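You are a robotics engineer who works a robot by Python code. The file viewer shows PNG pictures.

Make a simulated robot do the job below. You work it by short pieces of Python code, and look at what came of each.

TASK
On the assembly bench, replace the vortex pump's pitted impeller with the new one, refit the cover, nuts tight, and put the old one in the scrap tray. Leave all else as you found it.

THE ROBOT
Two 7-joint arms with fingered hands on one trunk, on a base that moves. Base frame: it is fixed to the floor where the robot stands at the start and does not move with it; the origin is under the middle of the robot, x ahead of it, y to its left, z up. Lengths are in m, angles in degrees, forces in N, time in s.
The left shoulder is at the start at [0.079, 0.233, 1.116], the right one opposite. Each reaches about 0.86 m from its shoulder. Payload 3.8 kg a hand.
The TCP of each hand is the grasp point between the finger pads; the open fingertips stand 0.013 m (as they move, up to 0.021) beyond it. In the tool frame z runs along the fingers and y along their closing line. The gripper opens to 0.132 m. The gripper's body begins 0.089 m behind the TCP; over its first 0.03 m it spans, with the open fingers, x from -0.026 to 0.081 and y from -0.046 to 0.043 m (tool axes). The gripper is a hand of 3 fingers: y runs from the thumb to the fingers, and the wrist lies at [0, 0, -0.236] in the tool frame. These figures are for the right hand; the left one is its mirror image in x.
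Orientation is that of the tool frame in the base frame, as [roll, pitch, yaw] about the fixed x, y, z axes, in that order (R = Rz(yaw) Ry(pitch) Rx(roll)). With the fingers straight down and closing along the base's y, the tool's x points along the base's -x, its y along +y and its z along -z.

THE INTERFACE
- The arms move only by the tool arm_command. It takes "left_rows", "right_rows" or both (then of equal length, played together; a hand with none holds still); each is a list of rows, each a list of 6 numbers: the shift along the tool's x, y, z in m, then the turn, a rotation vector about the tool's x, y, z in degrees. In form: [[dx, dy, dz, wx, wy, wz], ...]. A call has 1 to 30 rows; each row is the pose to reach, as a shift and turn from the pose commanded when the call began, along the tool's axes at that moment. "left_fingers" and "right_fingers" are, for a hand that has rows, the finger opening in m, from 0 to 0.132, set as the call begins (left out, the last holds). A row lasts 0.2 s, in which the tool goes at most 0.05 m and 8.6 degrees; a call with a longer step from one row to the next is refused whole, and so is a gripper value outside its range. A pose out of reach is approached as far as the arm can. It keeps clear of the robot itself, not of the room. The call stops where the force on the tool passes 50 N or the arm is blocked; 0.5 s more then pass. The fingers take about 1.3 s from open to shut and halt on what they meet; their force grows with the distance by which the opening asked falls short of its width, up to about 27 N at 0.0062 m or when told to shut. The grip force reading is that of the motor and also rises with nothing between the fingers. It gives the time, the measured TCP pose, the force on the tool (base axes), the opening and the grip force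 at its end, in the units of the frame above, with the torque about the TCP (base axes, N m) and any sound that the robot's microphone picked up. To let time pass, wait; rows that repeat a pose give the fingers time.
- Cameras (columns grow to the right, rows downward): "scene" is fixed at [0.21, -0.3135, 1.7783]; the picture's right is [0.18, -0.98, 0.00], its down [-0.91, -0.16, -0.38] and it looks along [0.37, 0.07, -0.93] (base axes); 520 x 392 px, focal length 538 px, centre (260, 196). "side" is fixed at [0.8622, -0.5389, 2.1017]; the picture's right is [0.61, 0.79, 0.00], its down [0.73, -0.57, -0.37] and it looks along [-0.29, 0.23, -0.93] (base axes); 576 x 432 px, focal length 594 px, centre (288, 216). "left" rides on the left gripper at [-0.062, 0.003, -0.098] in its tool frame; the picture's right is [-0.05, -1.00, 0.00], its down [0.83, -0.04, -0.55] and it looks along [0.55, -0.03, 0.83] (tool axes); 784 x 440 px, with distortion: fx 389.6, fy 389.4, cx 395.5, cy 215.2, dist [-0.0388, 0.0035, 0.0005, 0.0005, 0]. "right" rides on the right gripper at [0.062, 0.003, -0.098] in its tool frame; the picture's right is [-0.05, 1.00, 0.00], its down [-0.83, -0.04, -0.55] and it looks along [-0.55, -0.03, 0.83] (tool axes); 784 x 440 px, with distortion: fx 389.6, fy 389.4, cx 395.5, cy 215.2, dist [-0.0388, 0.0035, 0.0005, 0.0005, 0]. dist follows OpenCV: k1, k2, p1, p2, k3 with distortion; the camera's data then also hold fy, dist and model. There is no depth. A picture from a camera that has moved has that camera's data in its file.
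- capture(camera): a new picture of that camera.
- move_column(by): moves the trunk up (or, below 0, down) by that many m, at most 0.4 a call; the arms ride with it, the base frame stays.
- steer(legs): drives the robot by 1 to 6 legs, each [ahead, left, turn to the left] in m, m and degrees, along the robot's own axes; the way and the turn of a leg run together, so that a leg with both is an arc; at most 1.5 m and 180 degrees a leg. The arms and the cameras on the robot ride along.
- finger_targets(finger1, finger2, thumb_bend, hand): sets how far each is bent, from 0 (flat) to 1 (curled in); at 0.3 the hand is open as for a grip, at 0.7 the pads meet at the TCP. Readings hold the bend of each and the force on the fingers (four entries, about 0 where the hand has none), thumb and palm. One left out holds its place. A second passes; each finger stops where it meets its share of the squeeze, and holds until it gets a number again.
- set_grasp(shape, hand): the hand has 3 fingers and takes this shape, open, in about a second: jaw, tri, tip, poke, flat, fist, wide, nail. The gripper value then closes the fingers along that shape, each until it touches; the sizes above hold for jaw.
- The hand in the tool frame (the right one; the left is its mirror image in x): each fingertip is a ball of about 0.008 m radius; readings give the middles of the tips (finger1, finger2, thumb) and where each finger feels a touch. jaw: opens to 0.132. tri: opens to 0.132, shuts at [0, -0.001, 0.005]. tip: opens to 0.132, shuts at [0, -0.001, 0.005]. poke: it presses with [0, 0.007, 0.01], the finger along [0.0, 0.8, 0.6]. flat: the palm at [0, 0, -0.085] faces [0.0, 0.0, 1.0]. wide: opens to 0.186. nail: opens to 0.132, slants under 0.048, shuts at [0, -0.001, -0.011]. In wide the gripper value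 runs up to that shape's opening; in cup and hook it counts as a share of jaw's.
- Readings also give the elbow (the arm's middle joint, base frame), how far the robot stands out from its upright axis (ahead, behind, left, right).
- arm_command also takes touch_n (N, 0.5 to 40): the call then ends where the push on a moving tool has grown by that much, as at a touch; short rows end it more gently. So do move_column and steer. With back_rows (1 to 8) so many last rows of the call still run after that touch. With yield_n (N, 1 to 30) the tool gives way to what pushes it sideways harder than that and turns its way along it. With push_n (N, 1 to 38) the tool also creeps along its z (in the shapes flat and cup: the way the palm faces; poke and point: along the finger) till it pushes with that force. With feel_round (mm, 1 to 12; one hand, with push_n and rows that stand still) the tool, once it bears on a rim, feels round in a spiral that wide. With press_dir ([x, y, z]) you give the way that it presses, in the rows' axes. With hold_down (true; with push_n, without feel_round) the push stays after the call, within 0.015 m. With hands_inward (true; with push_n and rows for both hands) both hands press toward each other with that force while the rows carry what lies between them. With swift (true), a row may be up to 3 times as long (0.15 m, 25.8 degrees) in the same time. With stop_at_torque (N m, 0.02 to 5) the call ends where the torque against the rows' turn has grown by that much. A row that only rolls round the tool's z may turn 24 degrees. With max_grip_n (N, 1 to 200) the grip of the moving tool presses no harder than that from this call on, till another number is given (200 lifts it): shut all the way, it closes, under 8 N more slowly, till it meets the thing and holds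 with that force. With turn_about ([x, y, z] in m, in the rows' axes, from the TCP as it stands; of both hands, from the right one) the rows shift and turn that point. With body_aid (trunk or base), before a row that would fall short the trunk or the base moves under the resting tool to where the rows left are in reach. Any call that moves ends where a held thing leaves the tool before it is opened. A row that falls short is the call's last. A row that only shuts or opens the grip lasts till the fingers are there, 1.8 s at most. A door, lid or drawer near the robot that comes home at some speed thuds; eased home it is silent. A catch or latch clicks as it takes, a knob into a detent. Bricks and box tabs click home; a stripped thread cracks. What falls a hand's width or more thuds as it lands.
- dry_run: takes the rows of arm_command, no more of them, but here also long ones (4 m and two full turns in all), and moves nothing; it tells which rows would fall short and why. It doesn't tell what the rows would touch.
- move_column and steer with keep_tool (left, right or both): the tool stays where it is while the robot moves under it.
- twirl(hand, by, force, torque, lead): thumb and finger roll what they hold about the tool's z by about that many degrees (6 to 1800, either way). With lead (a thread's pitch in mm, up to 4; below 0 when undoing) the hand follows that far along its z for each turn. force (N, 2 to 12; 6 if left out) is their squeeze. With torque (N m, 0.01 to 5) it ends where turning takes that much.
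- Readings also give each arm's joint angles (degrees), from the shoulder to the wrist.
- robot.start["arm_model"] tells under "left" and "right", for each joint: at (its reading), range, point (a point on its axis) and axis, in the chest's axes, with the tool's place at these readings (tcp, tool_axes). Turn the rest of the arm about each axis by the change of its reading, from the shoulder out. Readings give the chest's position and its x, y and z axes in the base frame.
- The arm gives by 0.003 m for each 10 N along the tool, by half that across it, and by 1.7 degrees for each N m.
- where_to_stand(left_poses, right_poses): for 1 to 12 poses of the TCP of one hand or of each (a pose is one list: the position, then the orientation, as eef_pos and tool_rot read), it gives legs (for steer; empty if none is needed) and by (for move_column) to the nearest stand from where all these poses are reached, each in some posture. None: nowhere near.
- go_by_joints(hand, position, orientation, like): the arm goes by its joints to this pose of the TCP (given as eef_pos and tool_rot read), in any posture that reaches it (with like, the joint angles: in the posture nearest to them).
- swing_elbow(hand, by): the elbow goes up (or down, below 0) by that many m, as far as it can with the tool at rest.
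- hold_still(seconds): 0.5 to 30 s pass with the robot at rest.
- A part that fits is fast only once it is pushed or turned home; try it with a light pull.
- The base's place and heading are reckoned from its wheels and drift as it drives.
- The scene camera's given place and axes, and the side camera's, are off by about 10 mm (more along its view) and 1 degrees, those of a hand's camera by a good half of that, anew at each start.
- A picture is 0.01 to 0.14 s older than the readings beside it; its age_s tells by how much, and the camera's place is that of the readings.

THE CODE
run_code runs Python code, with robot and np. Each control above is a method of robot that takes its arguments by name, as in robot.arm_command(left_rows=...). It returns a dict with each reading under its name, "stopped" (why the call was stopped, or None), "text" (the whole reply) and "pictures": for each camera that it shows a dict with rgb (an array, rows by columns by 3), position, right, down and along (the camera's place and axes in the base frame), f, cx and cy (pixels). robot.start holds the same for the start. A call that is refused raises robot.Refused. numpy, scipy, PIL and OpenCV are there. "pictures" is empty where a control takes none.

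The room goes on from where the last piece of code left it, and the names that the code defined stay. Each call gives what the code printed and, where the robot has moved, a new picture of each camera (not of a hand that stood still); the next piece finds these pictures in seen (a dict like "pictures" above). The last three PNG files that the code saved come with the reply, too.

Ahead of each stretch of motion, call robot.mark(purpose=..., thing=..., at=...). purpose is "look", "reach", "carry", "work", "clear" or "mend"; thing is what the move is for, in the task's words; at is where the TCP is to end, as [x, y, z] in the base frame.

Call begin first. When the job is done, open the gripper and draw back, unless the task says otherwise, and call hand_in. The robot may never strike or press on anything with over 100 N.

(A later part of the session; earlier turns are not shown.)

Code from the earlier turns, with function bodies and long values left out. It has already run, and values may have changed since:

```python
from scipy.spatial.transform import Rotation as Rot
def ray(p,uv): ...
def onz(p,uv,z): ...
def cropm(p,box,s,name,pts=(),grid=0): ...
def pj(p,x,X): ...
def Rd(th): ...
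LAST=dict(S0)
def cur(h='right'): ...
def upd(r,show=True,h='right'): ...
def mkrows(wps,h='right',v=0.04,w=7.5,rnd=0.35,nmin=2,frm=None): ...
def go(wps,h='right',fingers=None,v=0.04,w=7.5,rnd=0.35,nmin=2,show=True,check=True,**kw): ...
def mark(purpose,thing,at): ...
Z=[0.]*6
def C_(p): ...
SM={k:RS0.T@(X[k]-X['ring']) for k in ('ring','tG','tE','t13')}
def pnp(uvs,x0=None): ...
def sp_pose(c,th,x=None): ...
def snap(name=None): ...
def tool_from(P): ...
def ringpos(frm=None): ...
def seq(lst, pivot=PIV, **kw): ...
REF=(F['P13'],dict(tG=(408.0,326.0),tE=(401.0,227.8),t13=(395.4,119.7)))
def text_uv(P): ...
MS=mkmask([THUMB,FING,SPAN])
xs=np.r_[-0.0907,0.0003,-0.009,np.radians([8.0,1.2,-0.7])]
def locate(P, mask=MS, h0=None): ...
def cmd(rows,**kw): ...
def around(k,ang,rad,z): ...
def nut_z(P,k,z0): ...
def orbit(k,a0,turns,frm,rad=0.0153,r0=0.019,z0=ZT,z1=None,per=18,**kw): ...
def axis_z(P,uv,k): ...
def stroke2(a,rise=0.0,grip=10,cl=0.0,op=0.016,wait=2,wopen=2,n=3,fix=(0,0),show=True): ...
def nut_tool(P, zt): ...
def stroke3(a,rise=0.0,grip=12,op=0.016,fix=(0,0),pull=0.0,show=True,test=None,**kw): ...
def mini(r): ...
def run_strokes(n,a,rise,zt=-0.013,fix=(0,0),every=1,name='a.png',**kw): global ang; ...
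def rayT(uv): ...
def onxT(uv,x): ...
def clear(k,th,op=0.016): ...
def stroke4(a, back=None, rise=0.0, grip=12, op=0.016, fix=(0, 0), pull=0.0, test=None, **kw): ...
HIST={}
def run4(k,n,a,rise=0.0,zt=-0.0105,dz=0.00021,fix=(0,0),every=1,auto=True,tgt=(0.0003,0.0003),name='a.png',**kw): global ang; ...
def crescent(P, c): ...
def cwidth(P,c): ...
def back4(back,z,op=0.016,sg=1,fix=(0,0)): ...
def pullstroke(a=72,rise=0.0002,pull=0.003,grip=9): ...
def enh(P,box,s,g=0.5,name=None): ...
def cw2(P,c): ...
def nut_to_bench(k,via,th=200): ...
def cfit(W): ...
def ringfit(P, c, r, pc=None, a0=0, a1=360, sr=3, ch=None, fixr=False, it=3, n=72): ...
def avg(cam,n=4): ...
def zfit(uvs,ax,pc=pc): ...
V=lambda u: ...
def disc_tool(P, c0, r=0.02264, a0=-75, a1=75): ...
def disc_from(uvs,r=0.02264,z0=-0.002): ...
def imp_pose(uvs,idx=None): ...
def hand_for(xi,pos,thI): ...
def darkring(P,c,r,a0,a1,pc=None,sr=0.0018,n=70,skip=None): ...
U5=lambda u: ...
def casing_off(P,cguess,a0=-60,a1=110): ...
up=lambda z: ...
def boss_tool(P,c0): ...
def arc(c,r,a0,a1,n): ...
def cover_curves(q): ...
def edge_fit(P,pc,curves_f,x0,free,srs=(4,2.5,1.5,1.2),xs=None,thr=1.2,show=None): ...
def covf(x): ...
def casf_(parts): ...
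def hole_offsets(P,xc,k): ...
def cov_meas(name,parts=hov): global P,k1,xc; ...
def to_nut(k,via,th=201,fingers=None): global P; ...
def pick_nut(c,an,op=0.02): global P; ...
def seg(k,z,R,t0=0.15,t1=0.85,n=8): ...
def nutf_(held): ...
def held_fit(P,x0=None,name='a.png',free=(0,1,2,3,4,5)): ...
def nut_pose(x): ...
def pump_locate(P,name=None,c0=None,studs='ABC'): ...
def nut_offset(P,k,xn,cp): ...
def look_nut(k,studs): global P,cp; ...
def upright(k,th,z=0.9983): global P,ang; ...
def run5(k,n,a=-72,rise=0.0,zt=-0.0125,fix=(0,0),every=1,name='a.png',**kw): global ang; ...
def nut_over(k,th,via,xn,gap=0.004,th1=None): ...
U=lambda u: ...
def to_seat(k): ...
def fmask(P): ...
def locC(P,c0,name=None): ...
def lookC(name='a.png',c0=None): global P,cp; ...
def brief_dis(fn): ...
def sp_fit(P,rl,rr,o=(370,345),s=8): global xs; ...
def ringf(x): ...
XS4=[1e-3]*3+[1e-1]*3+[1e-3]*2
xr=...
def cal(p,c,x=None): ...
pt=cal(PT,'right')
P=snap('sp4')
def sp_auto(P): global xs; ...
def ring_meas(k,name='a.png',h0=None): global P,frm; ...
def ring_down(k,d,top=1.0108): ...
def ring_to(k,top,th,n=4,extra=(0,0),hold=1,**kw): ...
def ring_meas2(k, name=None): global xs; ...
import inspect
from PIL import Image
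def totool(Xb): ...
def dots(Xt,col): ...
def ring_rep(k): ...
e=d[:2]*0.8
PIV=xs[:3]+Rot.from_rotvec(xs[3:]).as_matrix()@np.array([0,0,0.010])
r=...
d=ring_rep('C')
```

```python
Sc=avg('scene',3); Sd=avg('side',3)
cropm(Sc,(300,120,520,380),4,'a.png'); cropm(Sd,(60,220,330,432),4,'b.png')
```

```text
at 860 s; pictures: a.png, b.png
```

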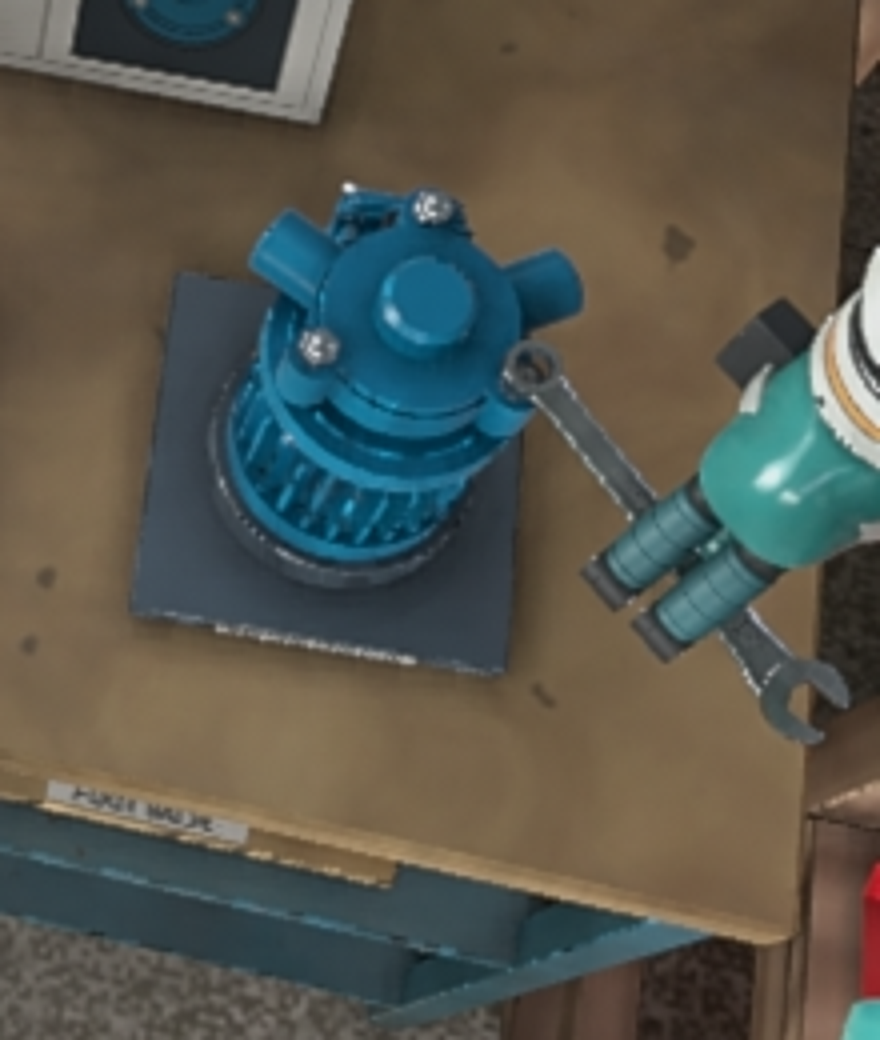

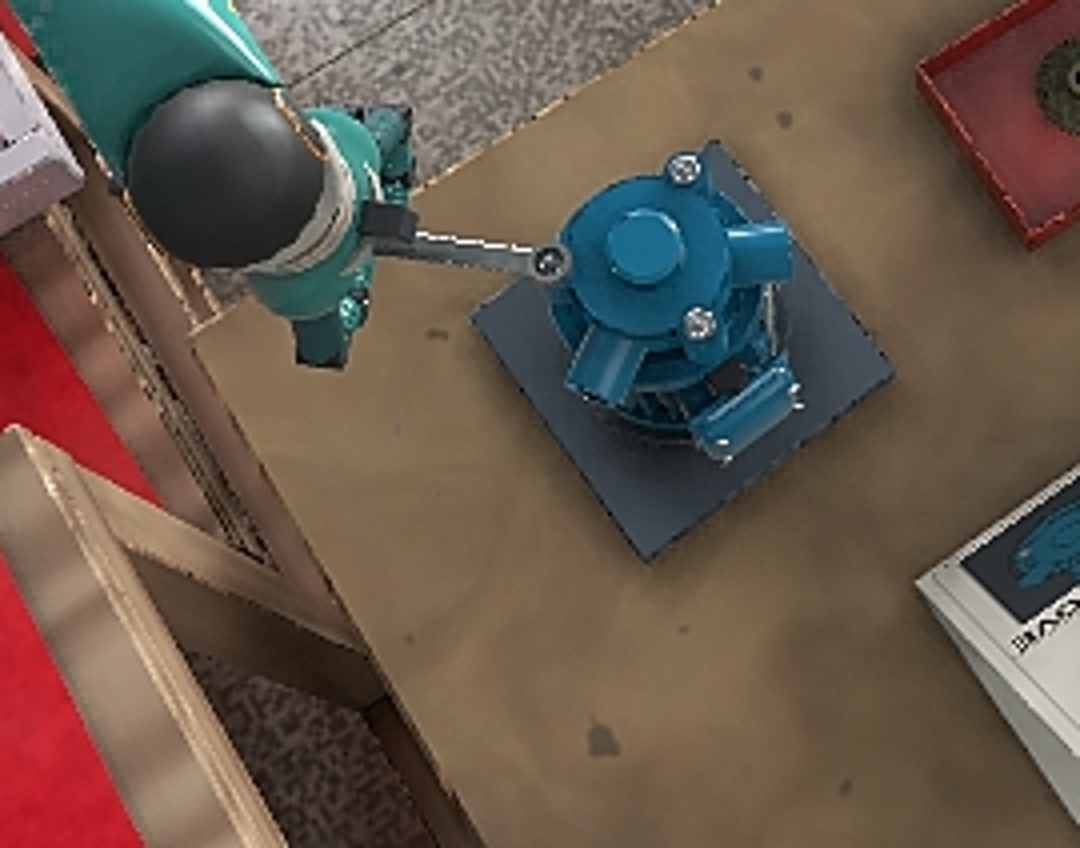

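```python
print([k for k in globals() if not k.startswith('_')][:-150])
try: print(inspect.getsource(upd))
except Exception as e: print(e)
cs=cal(Sc,'scene'); cd_=cal(Sd,'side')
for nm,uv in dict(corner=(785,935),front=(0,752),right=(858,10),plateFR=(503,668),plateFL=(132,608),plateBL=(178,273)).items():
    print(nm,np.round(onz(cs,(300+uv[0]/4,120+uv[1]/4),0.801 if 'plate' not in nm else 0.805),3))
for nm,uv in dict(corner=(190,335),right=(485,845),plateBR=(648,560),plateFR=(472,315)).items():
    print(nm,np.round(onz(cd_,(60+uv[0]/4,220+uv[1]/4),0.801),3))
for k,H in HIST.items(): print(k,len(H),[(round(h['d']),h['r1']['right_ft_torque'][2]) for h in H][-8:])
```

```text
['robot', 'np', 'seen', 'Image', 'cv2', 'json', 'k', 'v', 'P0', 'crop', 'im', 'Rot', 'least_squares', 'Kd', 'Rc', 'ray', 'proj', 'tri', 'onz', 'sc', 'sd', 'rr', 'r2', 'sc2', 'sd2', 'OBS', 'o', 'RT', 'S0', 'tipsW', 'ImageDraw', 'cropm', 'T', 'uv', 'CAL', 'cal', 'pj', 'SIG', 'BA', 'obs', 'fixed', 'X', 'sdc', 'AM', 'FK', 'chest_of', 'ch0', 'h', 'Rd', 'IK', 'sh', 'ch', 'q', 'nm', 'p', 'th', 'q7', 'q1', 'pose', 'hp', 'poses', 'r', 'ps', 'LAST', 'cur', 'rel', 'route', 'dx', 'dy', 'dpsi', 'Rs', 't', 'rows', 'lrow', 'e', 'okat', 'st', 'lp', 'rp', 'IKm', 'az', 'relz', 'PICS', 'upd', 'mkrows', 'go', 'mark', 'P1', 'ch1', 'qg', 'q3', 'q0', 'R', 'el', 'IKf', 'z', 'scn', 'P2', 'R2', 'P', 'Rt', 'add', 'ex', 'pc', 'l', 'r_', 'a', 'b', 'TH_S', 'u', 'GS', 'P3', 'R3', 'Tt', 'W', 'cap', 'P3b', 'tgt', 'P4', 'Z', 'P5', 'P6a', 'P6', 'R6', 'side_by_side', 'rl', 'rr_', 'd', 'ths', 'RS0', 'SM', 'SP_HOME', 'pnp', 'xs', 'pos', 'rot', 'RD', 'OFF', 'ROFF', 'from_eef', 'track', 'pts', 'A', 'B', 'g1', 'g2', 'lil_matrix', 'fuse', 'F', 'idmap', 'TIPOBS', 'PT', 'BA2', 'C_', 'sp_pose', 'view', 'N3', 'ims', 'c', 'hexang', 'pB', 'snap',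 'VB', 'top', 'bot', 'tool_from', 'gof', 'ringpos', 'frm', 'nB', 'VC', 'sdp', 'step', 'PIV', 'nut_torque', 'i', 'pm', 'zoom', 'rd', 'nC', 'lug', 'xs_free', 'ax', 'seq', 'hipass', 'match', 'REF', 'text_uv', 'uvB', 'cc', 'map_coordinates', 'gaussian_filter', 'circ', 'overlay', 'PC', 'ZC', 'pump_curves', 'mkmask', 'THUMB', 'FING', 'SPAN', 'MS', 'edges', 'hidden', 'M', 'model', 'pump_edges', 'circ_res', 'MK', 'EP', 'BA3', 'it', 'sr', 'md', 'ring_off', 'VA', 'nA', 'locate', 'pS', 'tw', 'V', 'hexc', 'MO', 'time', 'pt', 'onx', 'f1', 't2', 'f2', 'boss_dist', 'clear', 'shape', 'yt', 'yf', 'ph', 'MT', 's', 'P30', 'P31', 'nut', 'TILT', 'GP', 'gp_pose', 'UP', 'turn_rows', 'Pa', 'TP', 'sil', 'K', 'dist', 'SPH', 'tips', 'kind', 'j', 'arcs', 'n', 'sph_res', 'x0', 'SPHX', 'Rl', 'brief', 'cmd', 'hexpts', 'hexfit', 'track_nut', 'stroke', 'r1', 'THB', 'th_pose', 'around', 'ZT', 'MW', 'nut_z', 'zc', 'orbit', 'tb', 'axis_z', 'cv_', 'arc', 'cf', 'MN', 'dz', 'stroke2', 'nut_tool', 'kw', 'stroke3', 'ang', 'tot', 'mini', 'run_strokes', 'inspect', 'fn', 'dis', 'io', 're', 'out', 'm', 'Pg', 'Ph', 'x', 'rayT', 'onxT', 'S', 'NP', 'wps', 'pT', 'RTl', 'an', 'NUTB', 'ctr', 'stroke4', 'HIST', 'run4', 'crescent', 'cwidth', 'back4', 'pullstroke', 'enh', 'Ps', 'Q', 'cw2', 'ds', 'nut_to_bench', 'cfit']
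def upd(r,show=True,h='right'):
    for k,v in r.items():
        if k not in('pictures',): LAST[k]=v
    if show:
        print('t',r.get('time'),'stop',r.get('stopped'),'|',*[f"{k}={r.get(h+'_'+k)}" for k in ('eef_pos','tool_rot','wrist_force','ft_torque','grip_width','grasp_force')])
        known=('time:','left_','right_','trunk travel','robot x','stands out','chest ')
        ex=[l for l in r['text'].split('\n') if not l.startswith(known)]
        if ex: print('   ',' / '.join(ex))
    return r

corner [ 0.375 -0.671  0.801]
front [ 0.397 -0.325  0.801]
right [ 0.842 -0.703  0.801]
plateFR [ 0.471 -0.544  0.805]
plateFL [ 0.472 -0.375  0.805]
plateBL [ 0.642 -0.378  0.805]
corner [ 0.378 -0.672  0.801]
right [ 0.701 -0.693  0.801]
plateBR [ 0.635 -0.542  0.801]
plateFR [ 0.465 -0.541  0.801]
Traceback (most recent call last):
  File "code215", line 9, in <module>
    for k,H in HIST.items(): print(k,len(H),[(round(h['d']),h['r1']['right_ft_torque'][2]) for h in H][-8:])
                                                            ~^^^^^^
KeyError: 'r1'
at 860 s; pictures: none, as the robot has not moved
```

```python
for k,H in HIST.items(): print(k,len(H),[(round(h['d']),h['r1']['right_ft_torque'][2] if 'r1' in h else None, h['r1']['right_grasp_force'] if 'r1' in h else None) for h in H])
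uv=dict(rl=(350+400/8,340+728/8),rr=(350+678/8,340+652/8),tG=None)
print({k:np.round(v,1) for k,v in text_uv(P).items()}, {k:np.round(v,1) for k,v in REF[1].items()})
cropm(P,(370,70,450,350),4,'a.png')
```

```text
B 23 [(59, -0.02, 12.2), (57, -0.02, 12.1), (55, -0.03, 12.2), (65, 0.01, 11.9), (61, -0.03, 12.2), (57, -0.02, 12.2), (62, 0.01, 11.8), (59, -0.04, 12.4), (61, -0.06, 12.7), (58, -0.01, 9.5), (63, -0.01, 12.2), (56, 0.0, 11.7), (61, -0.01, 11.8), (61, 0.02, 11.4), (60, -0.01, 11.9), (60, 0.02, 12.1), (59, -0.02, 12.1), (63, 0.04, 12.1), (58, 0.0, 12.2), (60, None, None), (60, None, None), (62, -0.01, 11.7), (48, 0.0, 11.8)]
A 23 [(57, 0.0, 4.7), (64, 0.02, 9.6), (60, -0.04, 11.7), (60, 0.01, 11.7), (60, -0.02, 11.7), (59, -0.05, 12.1), (58, -0.02, 12.5), (61, -0.04, 11.5), (62, -0.02, 12.9), (60, -0.02, 12.1), (56, -0.01, 11.7), (61, -0.01, 12.0), (58, -0.02, 11.9), (61, 0.0, 12.1), (62, 0.0, 12.1), (57, -0.05, 12.2), (64, -0.02, 11.9), (60, -0.05, 11.8), (58, -0.05, 12.6), (61, 0.0, 11.9), (57, -0.02, 11.7), (61, -0.05, 11.8), (59, -0.03, 11.9)]
A2 25 [(65, 0.0, 10.5), (59, 0.0, 7.1), (63, -0.01, 9.6), (58, -0.01, 10.1), (57, 0.01, 11.6), (63, 0.02, 11.9), (61, 0.01, 9.7), (58, -0.02, 11.8), (60, 0.05, 9.1), (56, 0.04, 11.9), (61, 0.0, 12.1), (62, 0.0, 8.9), (59, 0.0, 12.3), (65, 0.06, 11.7), (57, 0.01, 12.2), (63, 0.02, 8.1), (60, 0.0, 12.0), (59, 0.0, 11.4), (60, -0.01, 11.8), (63, 0.03, 4.7), (57, 0.03, 8.2), (64, 0.0, 4.9), (57, 0.02, 9.4), (59, 0.03, 11.9), (41, 0.1, 12.0)]
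B2 25 [(63, 0.05, 7.1), (63, -0.02, 10.0), (60, 0.01, 10.6), (60, -0.03, 10.0), (59, -0.02, 7.8), (61, 0.02, 8.0), (60, 0.03, 12.1), (62, 0.02, 11.9), (61, 0.02, 12.1), (58, 0.02, 8.1), (61, 0.02, 11.6), (57, 0.0, 12.5), (63, 0.02, 12.1), (55, -0.02, 12.1), (62, 0.06, 9.0), (61, 0.06, 12.3), (61, 0.05, 11.9), (59, 0.06, 11.7), (59, 0.01, 11.9), (52, 0.03, 12.1), (67, 0.04, 12.1), (66, 0.04, 12.1), (60, -0.03, 12.3), (63, 0.03, 4.5), (81, 0.01, 11.9)]
C2 24 [(45, None, None), (61, -0.03, 7.3), (59, 0.02, 7.2), (65, 0.01, 10.2), (59, -0.03, 9.6), (59, 0.01, 8.8), (57, 0.0, 12.5), (60, 0.0, 12.0), (60, 0.0, 9.4), (60, 0.03, 11.2), (61, -0.01, 12.3), (58, 0.01, 10.3), (62, 0.02, 12.4), (64, 0.02, 12.0), (63, 0.01, 11.8), (59, 0.02, 12.3), (55, 0.0, 8.8), (63, 0.04, 12.2), (59, 0.02, 11.9), (60, -0.01, 12.2), (62, 0.02, 11.3), (62, 0.03, 4.6), (62, 0.03, 5.3), (58, 0.0, 12.0)]
weak t13 0.4
{'tG': array([413.4, 333. ]), 'tE': array([409. , 226.3]), 't13': array([395.5, 113.7])} {'tG': array([408., 326.]), 'tE': array([401. , 227.8]), 't13': array([395.4, 119.7])}
at 860 s; pictures: a.png
```

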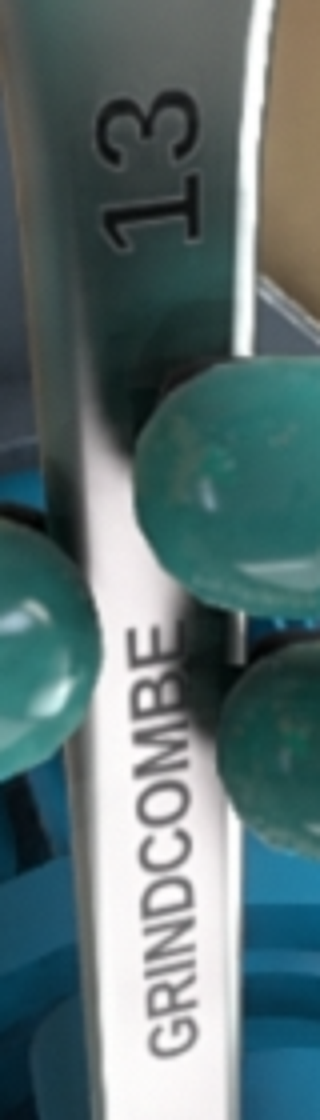

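```python
uv=dict(rl=np.array((350+400/8,340+735/8)),rr=np.array((350+679/8,340+645/8)),tG=np.array((413.4,333)),tE=np.array((409,226.3)),t13=np.array((407,112.5)))
xs=pnp(uv,np.array([-0.09,0,-0.016,0.35,-0.06,0]))
x,*st=edge_fit(P,pt,ringf,np.r_[xs,xr[6:]],[0,1,3],srs=(3,2,1.5),xs=XS4,thr=0.8); print(np.round(x[:3]*1000,1),np.round(np.degrees(x[3:6]),1),st)
Rm=Rot.from_rotvec(x[3:6]).as_matrix()
for k in('rl','rr'): uv[k]=pj(pt,np.zeros(6),(x[:3]+Rm@SM[k])[None])[0]
xs=pnp(uv,xs); locate(P,MS); frm=tool_from(P); print(ringpos(frm)); ring_rep('C')
Rm=Rot.from_rotvec(xs[3:]).as_matrix()
for L_ in (0.078,0.09,0.102,0.185):
    print(L_,[np.round((xs[:3]+Rm@np.array([L_,y_,0.0047]))*1000,1) for y_ in (-0.007,0.007)])
```

```text
pnp [-90.5539   0.5492 -16.5043] [17.6441 -4.4829  1.1139] [-1.1  0.3  1.3 -0.6 -0.6  1.4  0.2 -1.5  0.1  0.7]
[-90.9   0.5 -16.5] [15.6 -4.5  1.1] [49, 54, 0.34610262740545633]
pnp [-90.4912   0.4754 -16.7147] [15.5719 -4.571   1.0354] [-0.1 -0.1  0.3 -0.2 -0.6  1.7  0.2 -1.5  0.   0.5]
h [ 0.1 -0.1 -0.3] {'rim': (37, 0.17), 'groove': (18, 0.19), 'lugB': (13, 0.18)}
(array([ 0.5324, -0.499 ,  1.0169]), 223.3, array([ 0.1158, -0.0395, -0.9925]))
  bottom(10mm) off along/side/z [0.29 3.16 0.35] xs [-90.5   0.5 -16.7] [15.6 -4.6  1. ]
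0.078 [array([-12.9,  -7. ,  -7.7]), array([-13.3,   6.5,  -4. ])]
0.09 [array([-0.9, -6.9, -6.8]), array([-1.3,  6.6, -3. ])]
0.102 [array([11. , -6.8, -5.8]), array([10.6,  6.7, -2.1])]
0.185 [array([93.7, -6.2,  0.9]), array([93.3,  7.3,  4.7])]
at 860 s; pictures: none, as the robot has not moved
```

```python
xl=xs.copy(); xl[3]=np.radians(11)
p,R=cur()
w2=sp_pose((0.585,-0.590,1.026),205,xl); w3=sp_pose((0.614,-0.62,0.96),188,xl); w4=sp_pose((0.614,-0.62,0.828),181,xl)
wps=[(p+[0,0,0.010],R),w2,w3,w4]
rows=mkrows(wps,v=0.018,w=3.5); print(len(rows),w4[0]); print(robot.dry_run(right_rows=rows)['text'][:200])
```

```text
19 [ 0.5225 -0.6212  0.8186]
every row is in reach
right fingertips at the last pose, as now bent (base frame): [[0.512, -0.618, 0.834], [0.536, -0.611, 0.83], [0.524, -0.637, 0.828]]
at 860 s; pictures: scene, side
```

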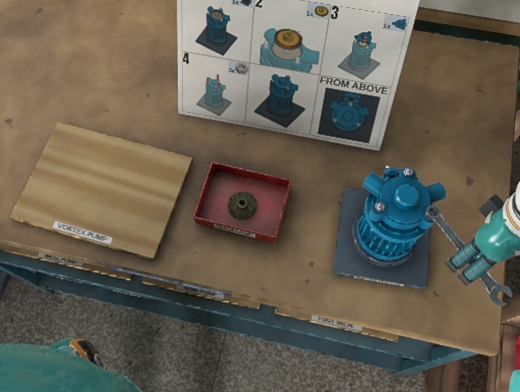

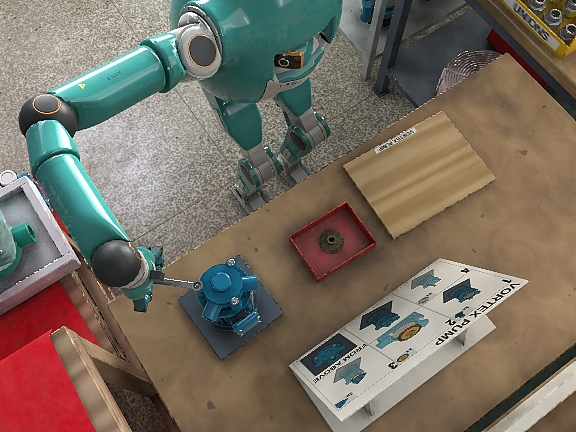

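```python
mark('mend','spanner down onto the bench',w4[0]-[0,0,0.016])
rows=[up(0.004)]+rows
r=cmd(rows); print(r['right_touch'])
P=snap(); Image.fromarray(P['rgb']).resize((1568,880),Image.LANCZOS).save('a.png')
```

```text
864.9 None [0.5237, -0.6221, 0.8183] -177.6 F [-0.6, -0.2, -0.4] Tz 0.01 w 0.0032 7.8 [[6.1, -13.0], [10.7, -10.7], [-12.8, -12.0]] [0.1, 5.4, 7.5]
[None, [-0.0066, 0.0057, -0.003], [-0.0037, -0.0059, -0.0031]]
at 865 s; pictures: scene, right, side, a.png
```

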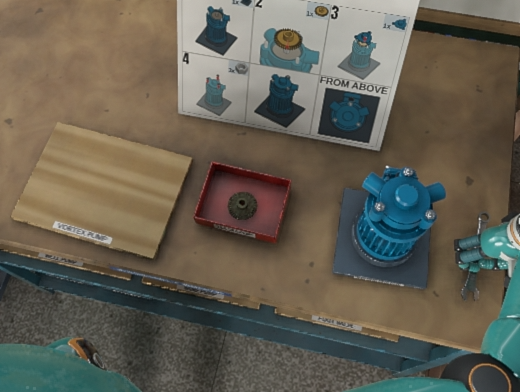

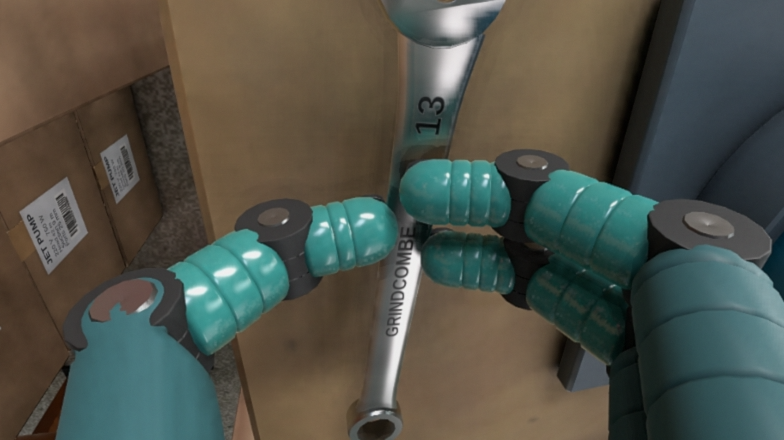

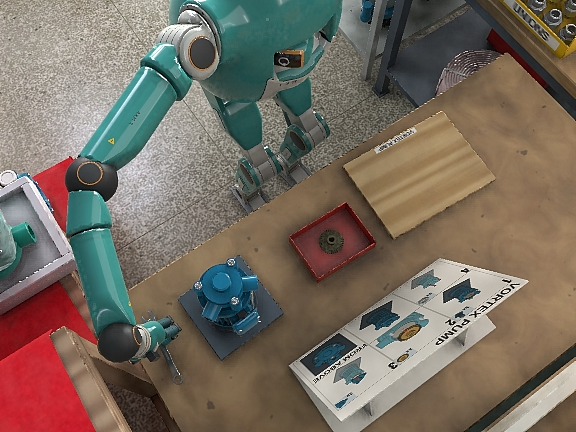

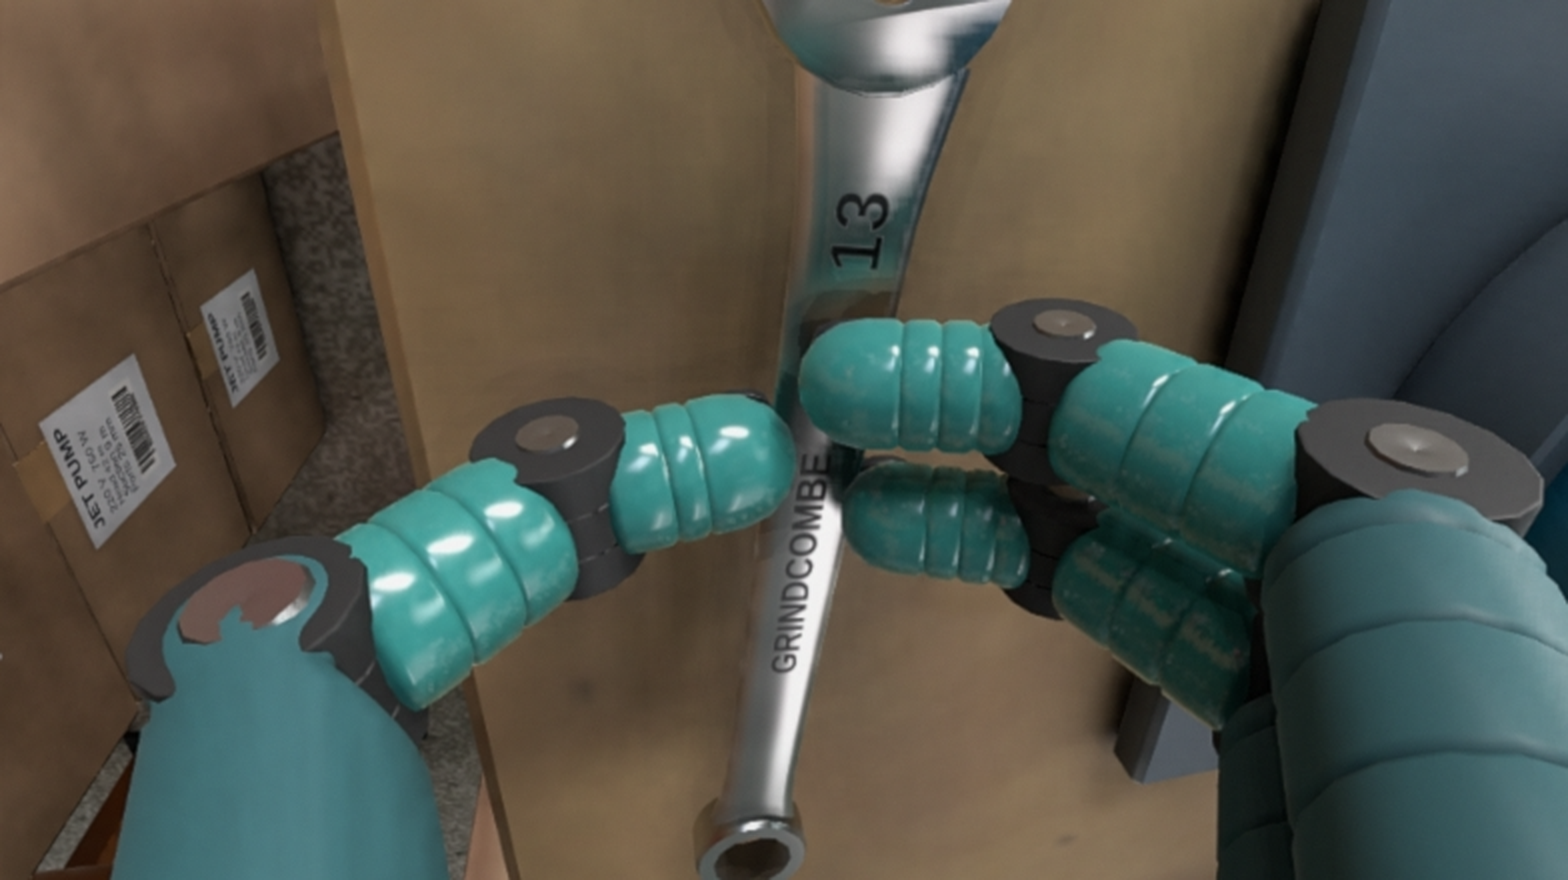

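```python
uv=dict(rl=np.array((714/2,860/2)),rr=np.array((789/2,854/2)),tG=np.array((784/2,664/2)),tE=np.array((814/2,462/2)),t13=np.array((860/2,232/2)))
print(text_uv(P))
xs=pnp(uv,np.array([-0.09,-0.018,-0.016,0.0,-0.06,0.2]))
print(ringpos()); p,R=cur(); Rm=Rot.from_rotvec(xs[3:]).as_matrix()
print('rear',p+R@(xs[:3]+Rm@[0.185,0,0.005]))
cropm(P,(330,380,420,440),10,'a.png')
```

```text
weak tG 0.28
weak tE 0.52
weak t13 0.17
{'tG': array([400. , 324.5]), 'tE': array([408.125, 227.3  ]), 't13': array([398.525, 119.825])}
pnp [-89.7178 -15.4914 -17.2779] [ 9.7018 -3.908  10.885 ] [ 0.2 -0.7  0.2 -0.6 -2.6  6.3  2.8 -5.2 -1.   1.6]
(array([ 0.6149, -0.6367,  0.826 ]), 171.2, array([-0.0204,  0.0075, -0.9998]))
rear [ 0.432  -0.6083  0.825 ]
at 865 s; pictures: a.png
```

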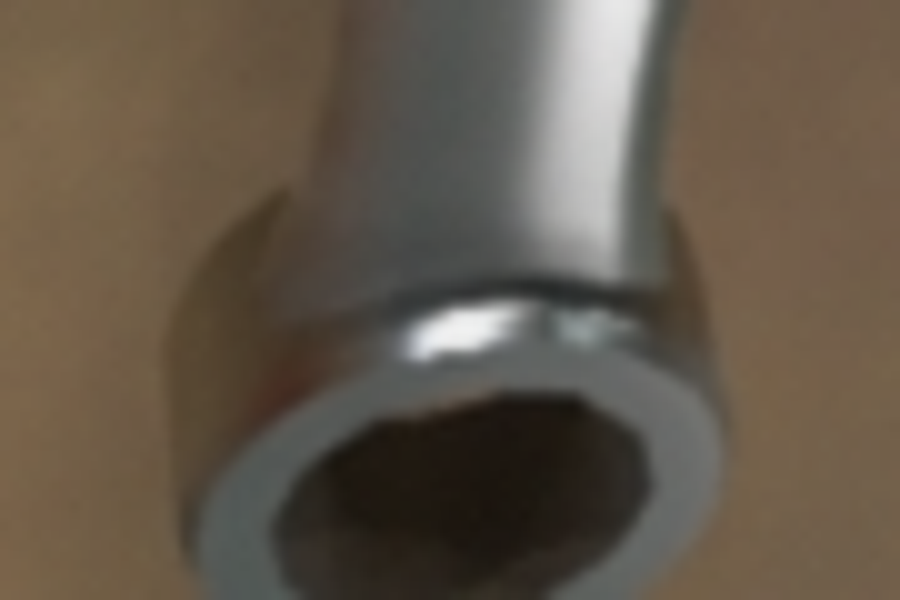

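```python
r=cmd([up(-z) for z in (0.005,0.010,0.013,0.0155,0.017)],touch_n=2.0); print(r['right_touch'])
P=snap(); Image.fromarray(P['rgb']).save('a.png')
```

```text
866.3 None [0.523, -0.6223, 0.8022] -177.5 F [0.6, 1.0, -0.3] Tz 0.0 w 0.0033 8.2 [[6.1, -13.0], [10.7, -10.7], [-12.8, -12.0]] [0.1, 5.4, 7.1]
[None, [-0.0067, 0.0073, -0.0028], [-0.0041, -0.0064, -0.0044]]
at 866 s; pictures: scene, right, side, a.png
```

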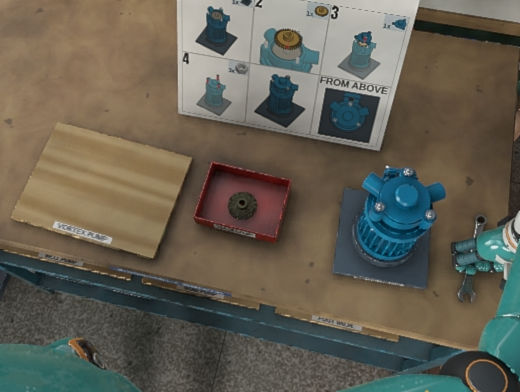

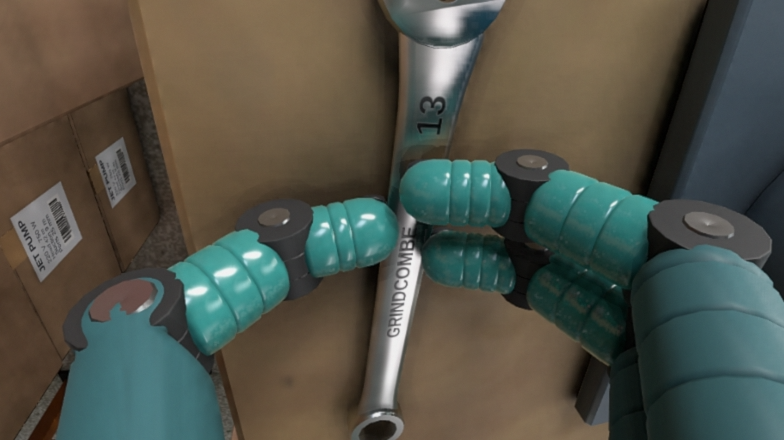

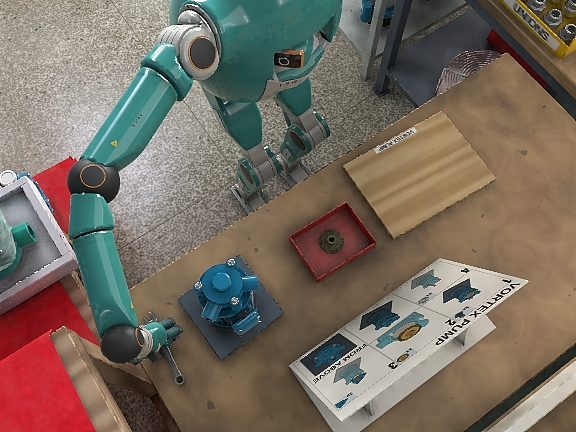

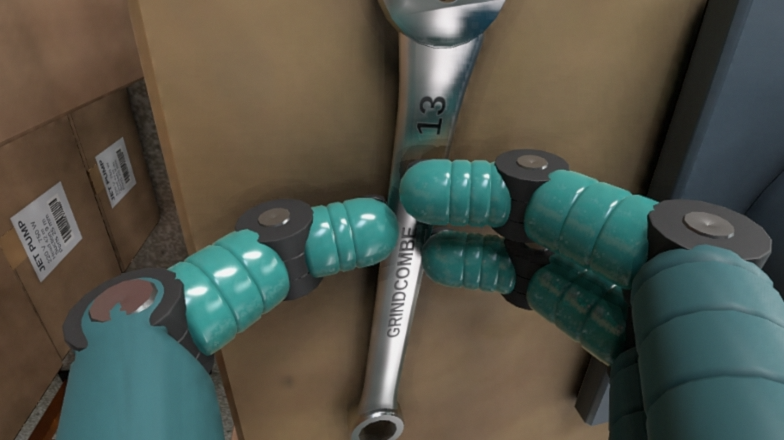

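```python
P=snap(); pc=C_(P)
enh(P,(560,340,640,440),8,0.7,'a.png')
print(pc['position'])
cropm(Sc,(320,230,440,300),10,'b.png')
```

```text
[ 0.4706 -0.6432  0.8992]
at 866 s; pictures: a.png, b.png
```

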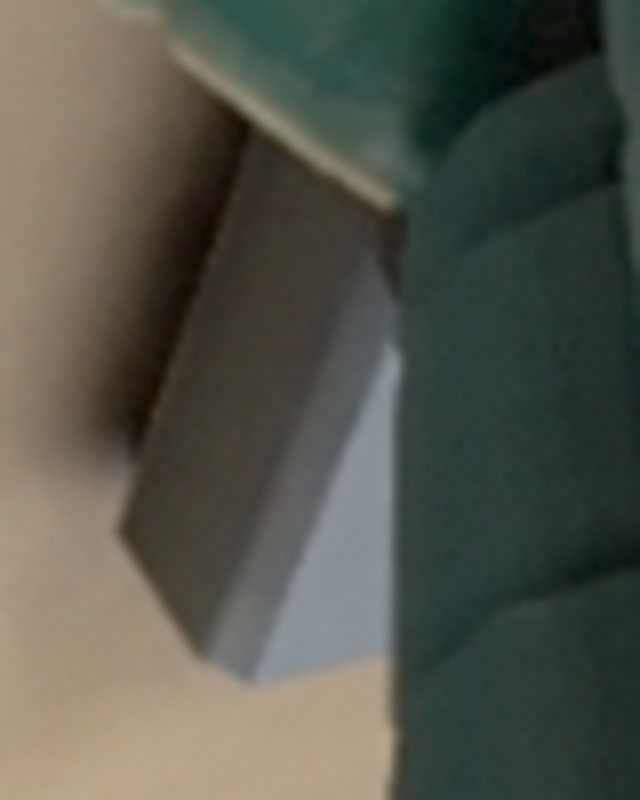

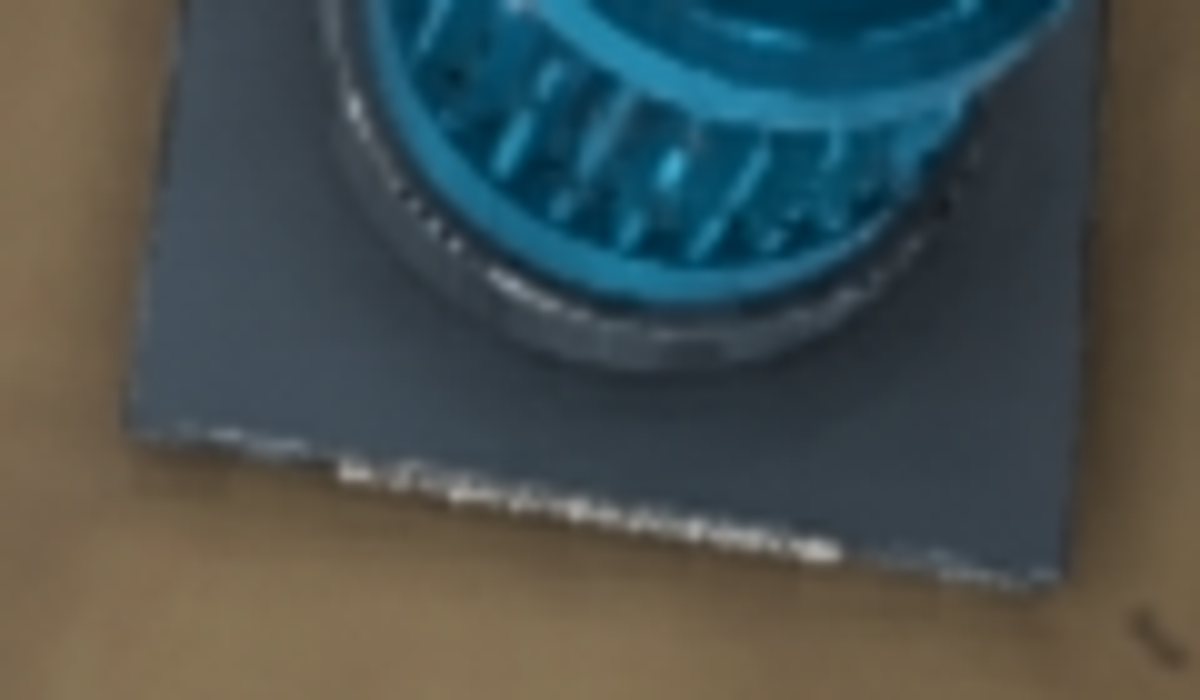

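```python
b=onz(pc,(560+118/8,340+533/8),0.801); print('bottom corner',b)
for nm,uv in dict(side_top=(200,657),top=(250,683)).items():
    o,v=ray(pc,(560+uv[0]/8,340+uv[1]/8)); t=((b-o)[:2]@v[:2])/(v[:2]@v[:2]); print(nm,o+v*t)
print('FR',onz(cs,(320+1060/10,230+580/10),0.811),'FL',onz(cs,(320+128/10,230+430/10),0.811),'foot front',onz(cs,(320+610/10,230+368/10),0.811))
# front edge of bench
for uv in [(785,935),(600,893),(400,845)]: print(onz(cs,(300+uv[0]/4,120+uv[1]/4),0.801))
print(ringpos(), onz(pc,(377,432),0.811))
```

```text
bottom corner [ 0.6433 -0.5401  0.801 ]
side_top [ 0.6432 -0.54    0.8092]
top [ 0.6424 -0.5386  0.8117]
FR [ 0.468  -0.5432  0.811 ] FL [ 0.4685 -0.3747  0.811 ] foot front [ 0.4942 -0.4603  0.811 ]
[ 0.3746 -0.6711  0.801 ]
[ 0.3793 -0.5921  0.801 ]
[ 0.3857 -0.5048  0.801 ]
(array([ 0.6142, -0.6367,  0.8099]), 171.3, array([-0.0205,  0.0092, -0.9997])) [ 0.6154 -0.6366  0.811 ]
at 866 s; pictures: none, as the robot has not moved
```

```python
def sp_pose2(c,th,beta=0,x=None):
    x=xs if x is None else x
    R=Rd(th)@Rot.from_rotvec([0,np.radians(beta),0]).as_matrix()@Rot.from_rotvec(x[3:]).as_matrix().T; return np.array(c)-R@x[:3],R
p,R=cur()
wa=sp_pose2((0.560,-0.590,0.838),196,-2); wb=sp_pose2((0.495,-0.519,0.838),227,-4); wc=sp_pose2((0.495,-0.519,0.826),227,-4)
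mark('mend','spanner propped on the base plate for a deeper grip',wc[0])
r=go([(p+[0,0,0.022],R),wa,wb,wc],v=0.018,w=4.5); print(r['right_touch'])
P=snap(); Image.fromarray(P['rgb']).resize((1568,880),Image.LANCZOS).save('a.png')
```

```text
t 869.9 stop None | eef_pos=[0.4334, -0.585, 0.8104] tool_rot=[170.4, 0.9, -122.2] wrist_force=[0.6, -0.2, -1.8] ft_torque=[0.0, -0.03, 0.02] grip_width=0.0016 grasp_force=7.7
    right joints allow a turn about the tool's z of: [150.0, -190.0]
[None, [-0.0072, 0.0066, -0.004], [-0.002, -0.0062, -0.0042]]
at 870 s; pictures: scene, right, side, a.png
```

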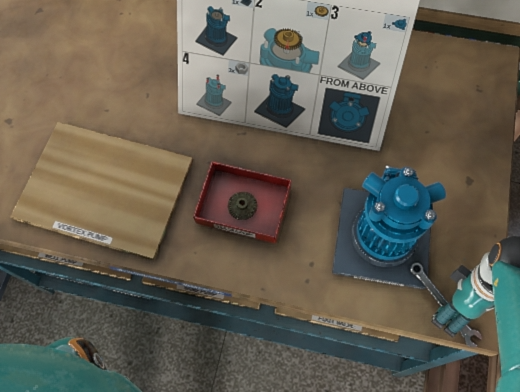

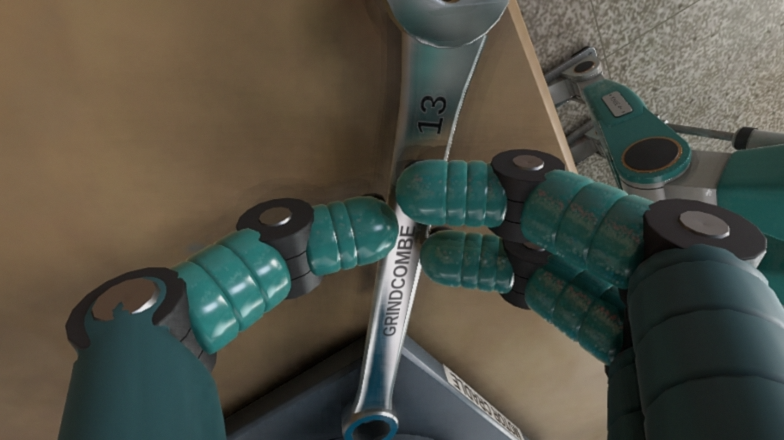

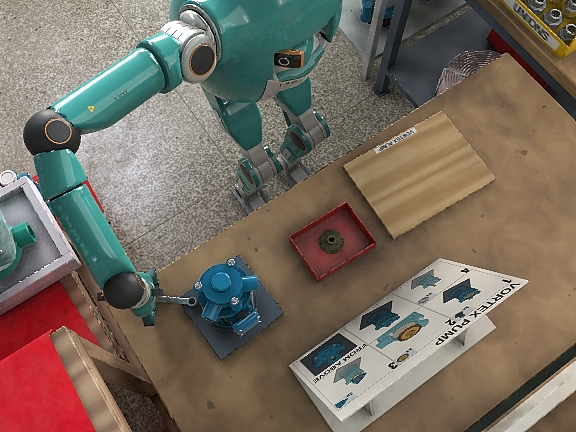

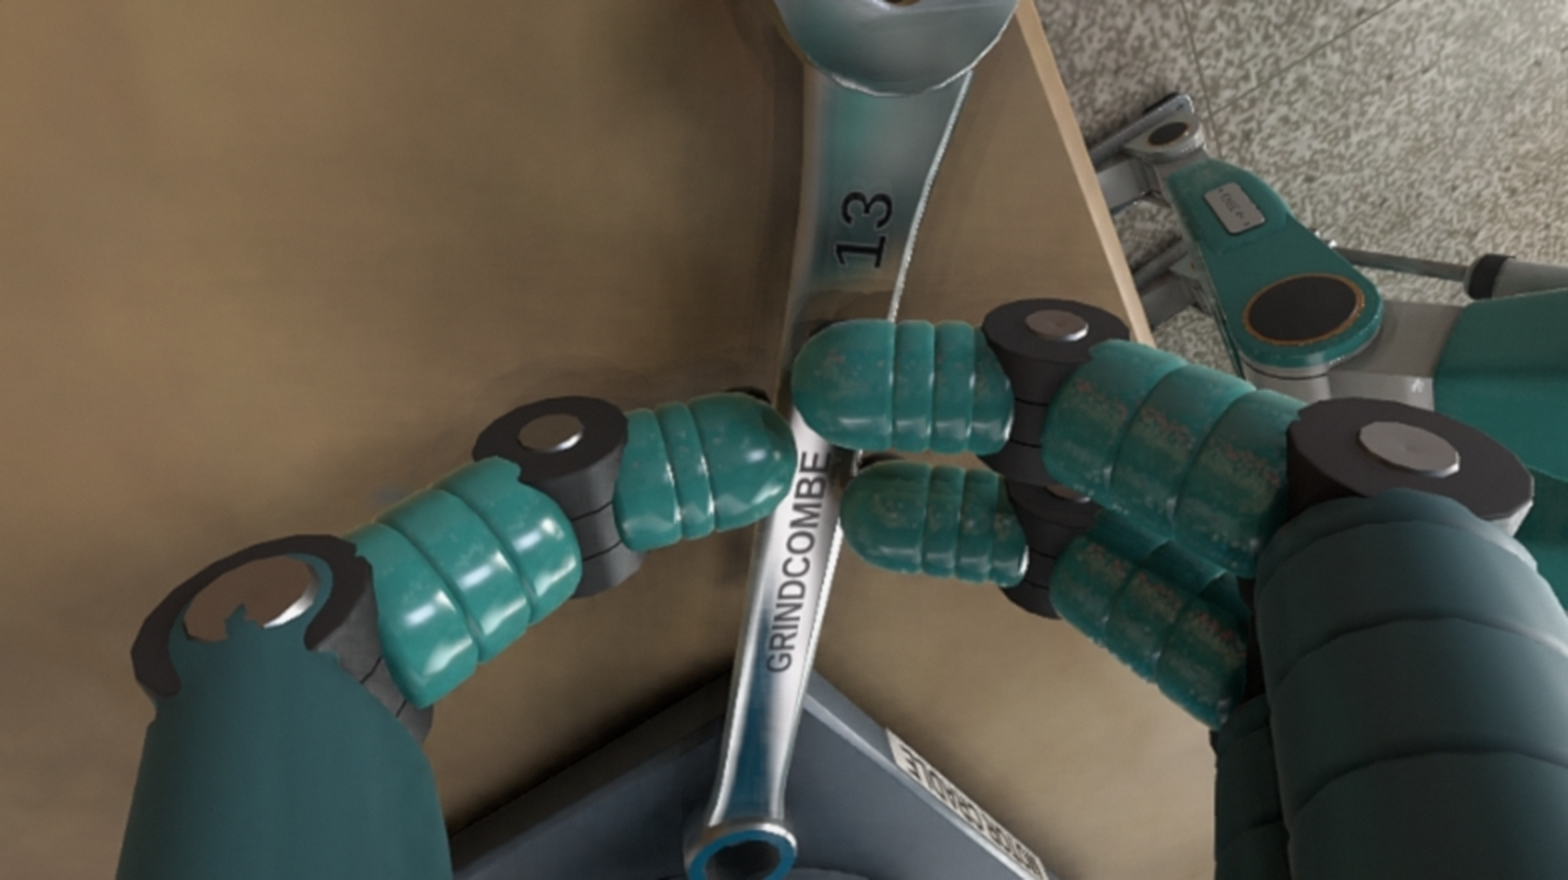

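```python
r=cmd([up(-z) for z in (0.003,0.005,0.006)],touch_n=2.5); print(r['right_touch'])
r=cmd([Z,Z,Z],right_fingers=0.028); print(r['right_touch'])
P=snap(); Image.fromarray(P['rgb']).resize((1568,880),Image.LANCZOS).save('a.png')
```

```text
871.1 stopped in row 3 (right hand): the force on the tool changed by as much as was asked; the commanded pose now lies on the row's line, as far along as the tool got [0.4334, -0.5844, 0.8072] -122.2 F [-0.2, -0.3, -0.6] Tz 0.01 w 0.0015 8.3 [[4.8, -13.4], [10.4, -10.1], [-11.6, -10.9]] [0.0, 6.4, 8.2]
[None, [-0.0071, 0.0055, -0.0027], [0.0001, -0.0074, -0.0043]]
872.8 None [0.4335, -0.5843, 0.807] -122.2 F [0.4, -0.2, 0.6] Tz -0.01 w 0.0277 0.0 [[22.5, -10.5], [21.3, -10.0], [-23.2, -11.4]] [0.0, 0.1, 0.0]
Traceback (most recent call last):
  File "code226", line 2, in <module>
    r=cmd([Z,Z,Z],right_fingers=0.028); print(r['right_touch'])
                                              ~^^^^^^^^^^^^^^^
KeyError: 'right_touch'
at 873 s; pictures: scene, right, side
```

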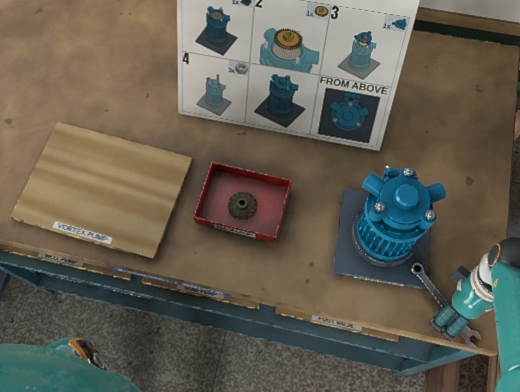

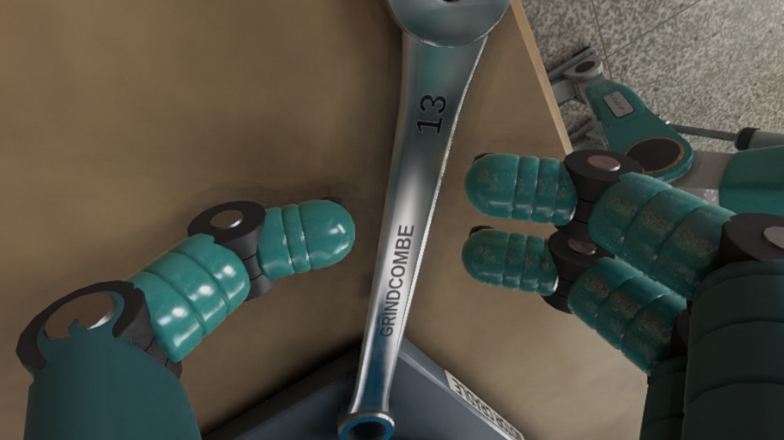

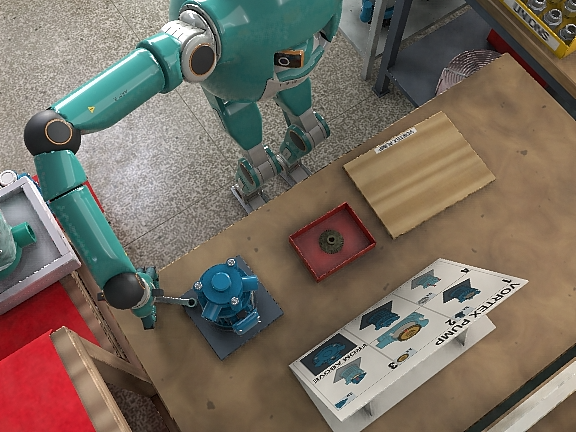

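```python
P=snap(); Q=avg('right',4); P['rgb']=Q['rgb']
enh(P,(330,395,410,440),12,0.8,'a.png'); enh(P,(360,80,470,350),4,0.8,'b.png')
cropm(REF[0],(360,80,470,350),4,'c.png',[REF[1][k] for k in REF[1]])
```

```text
at 873 s; pictures: a.png, b.png, c.png
```

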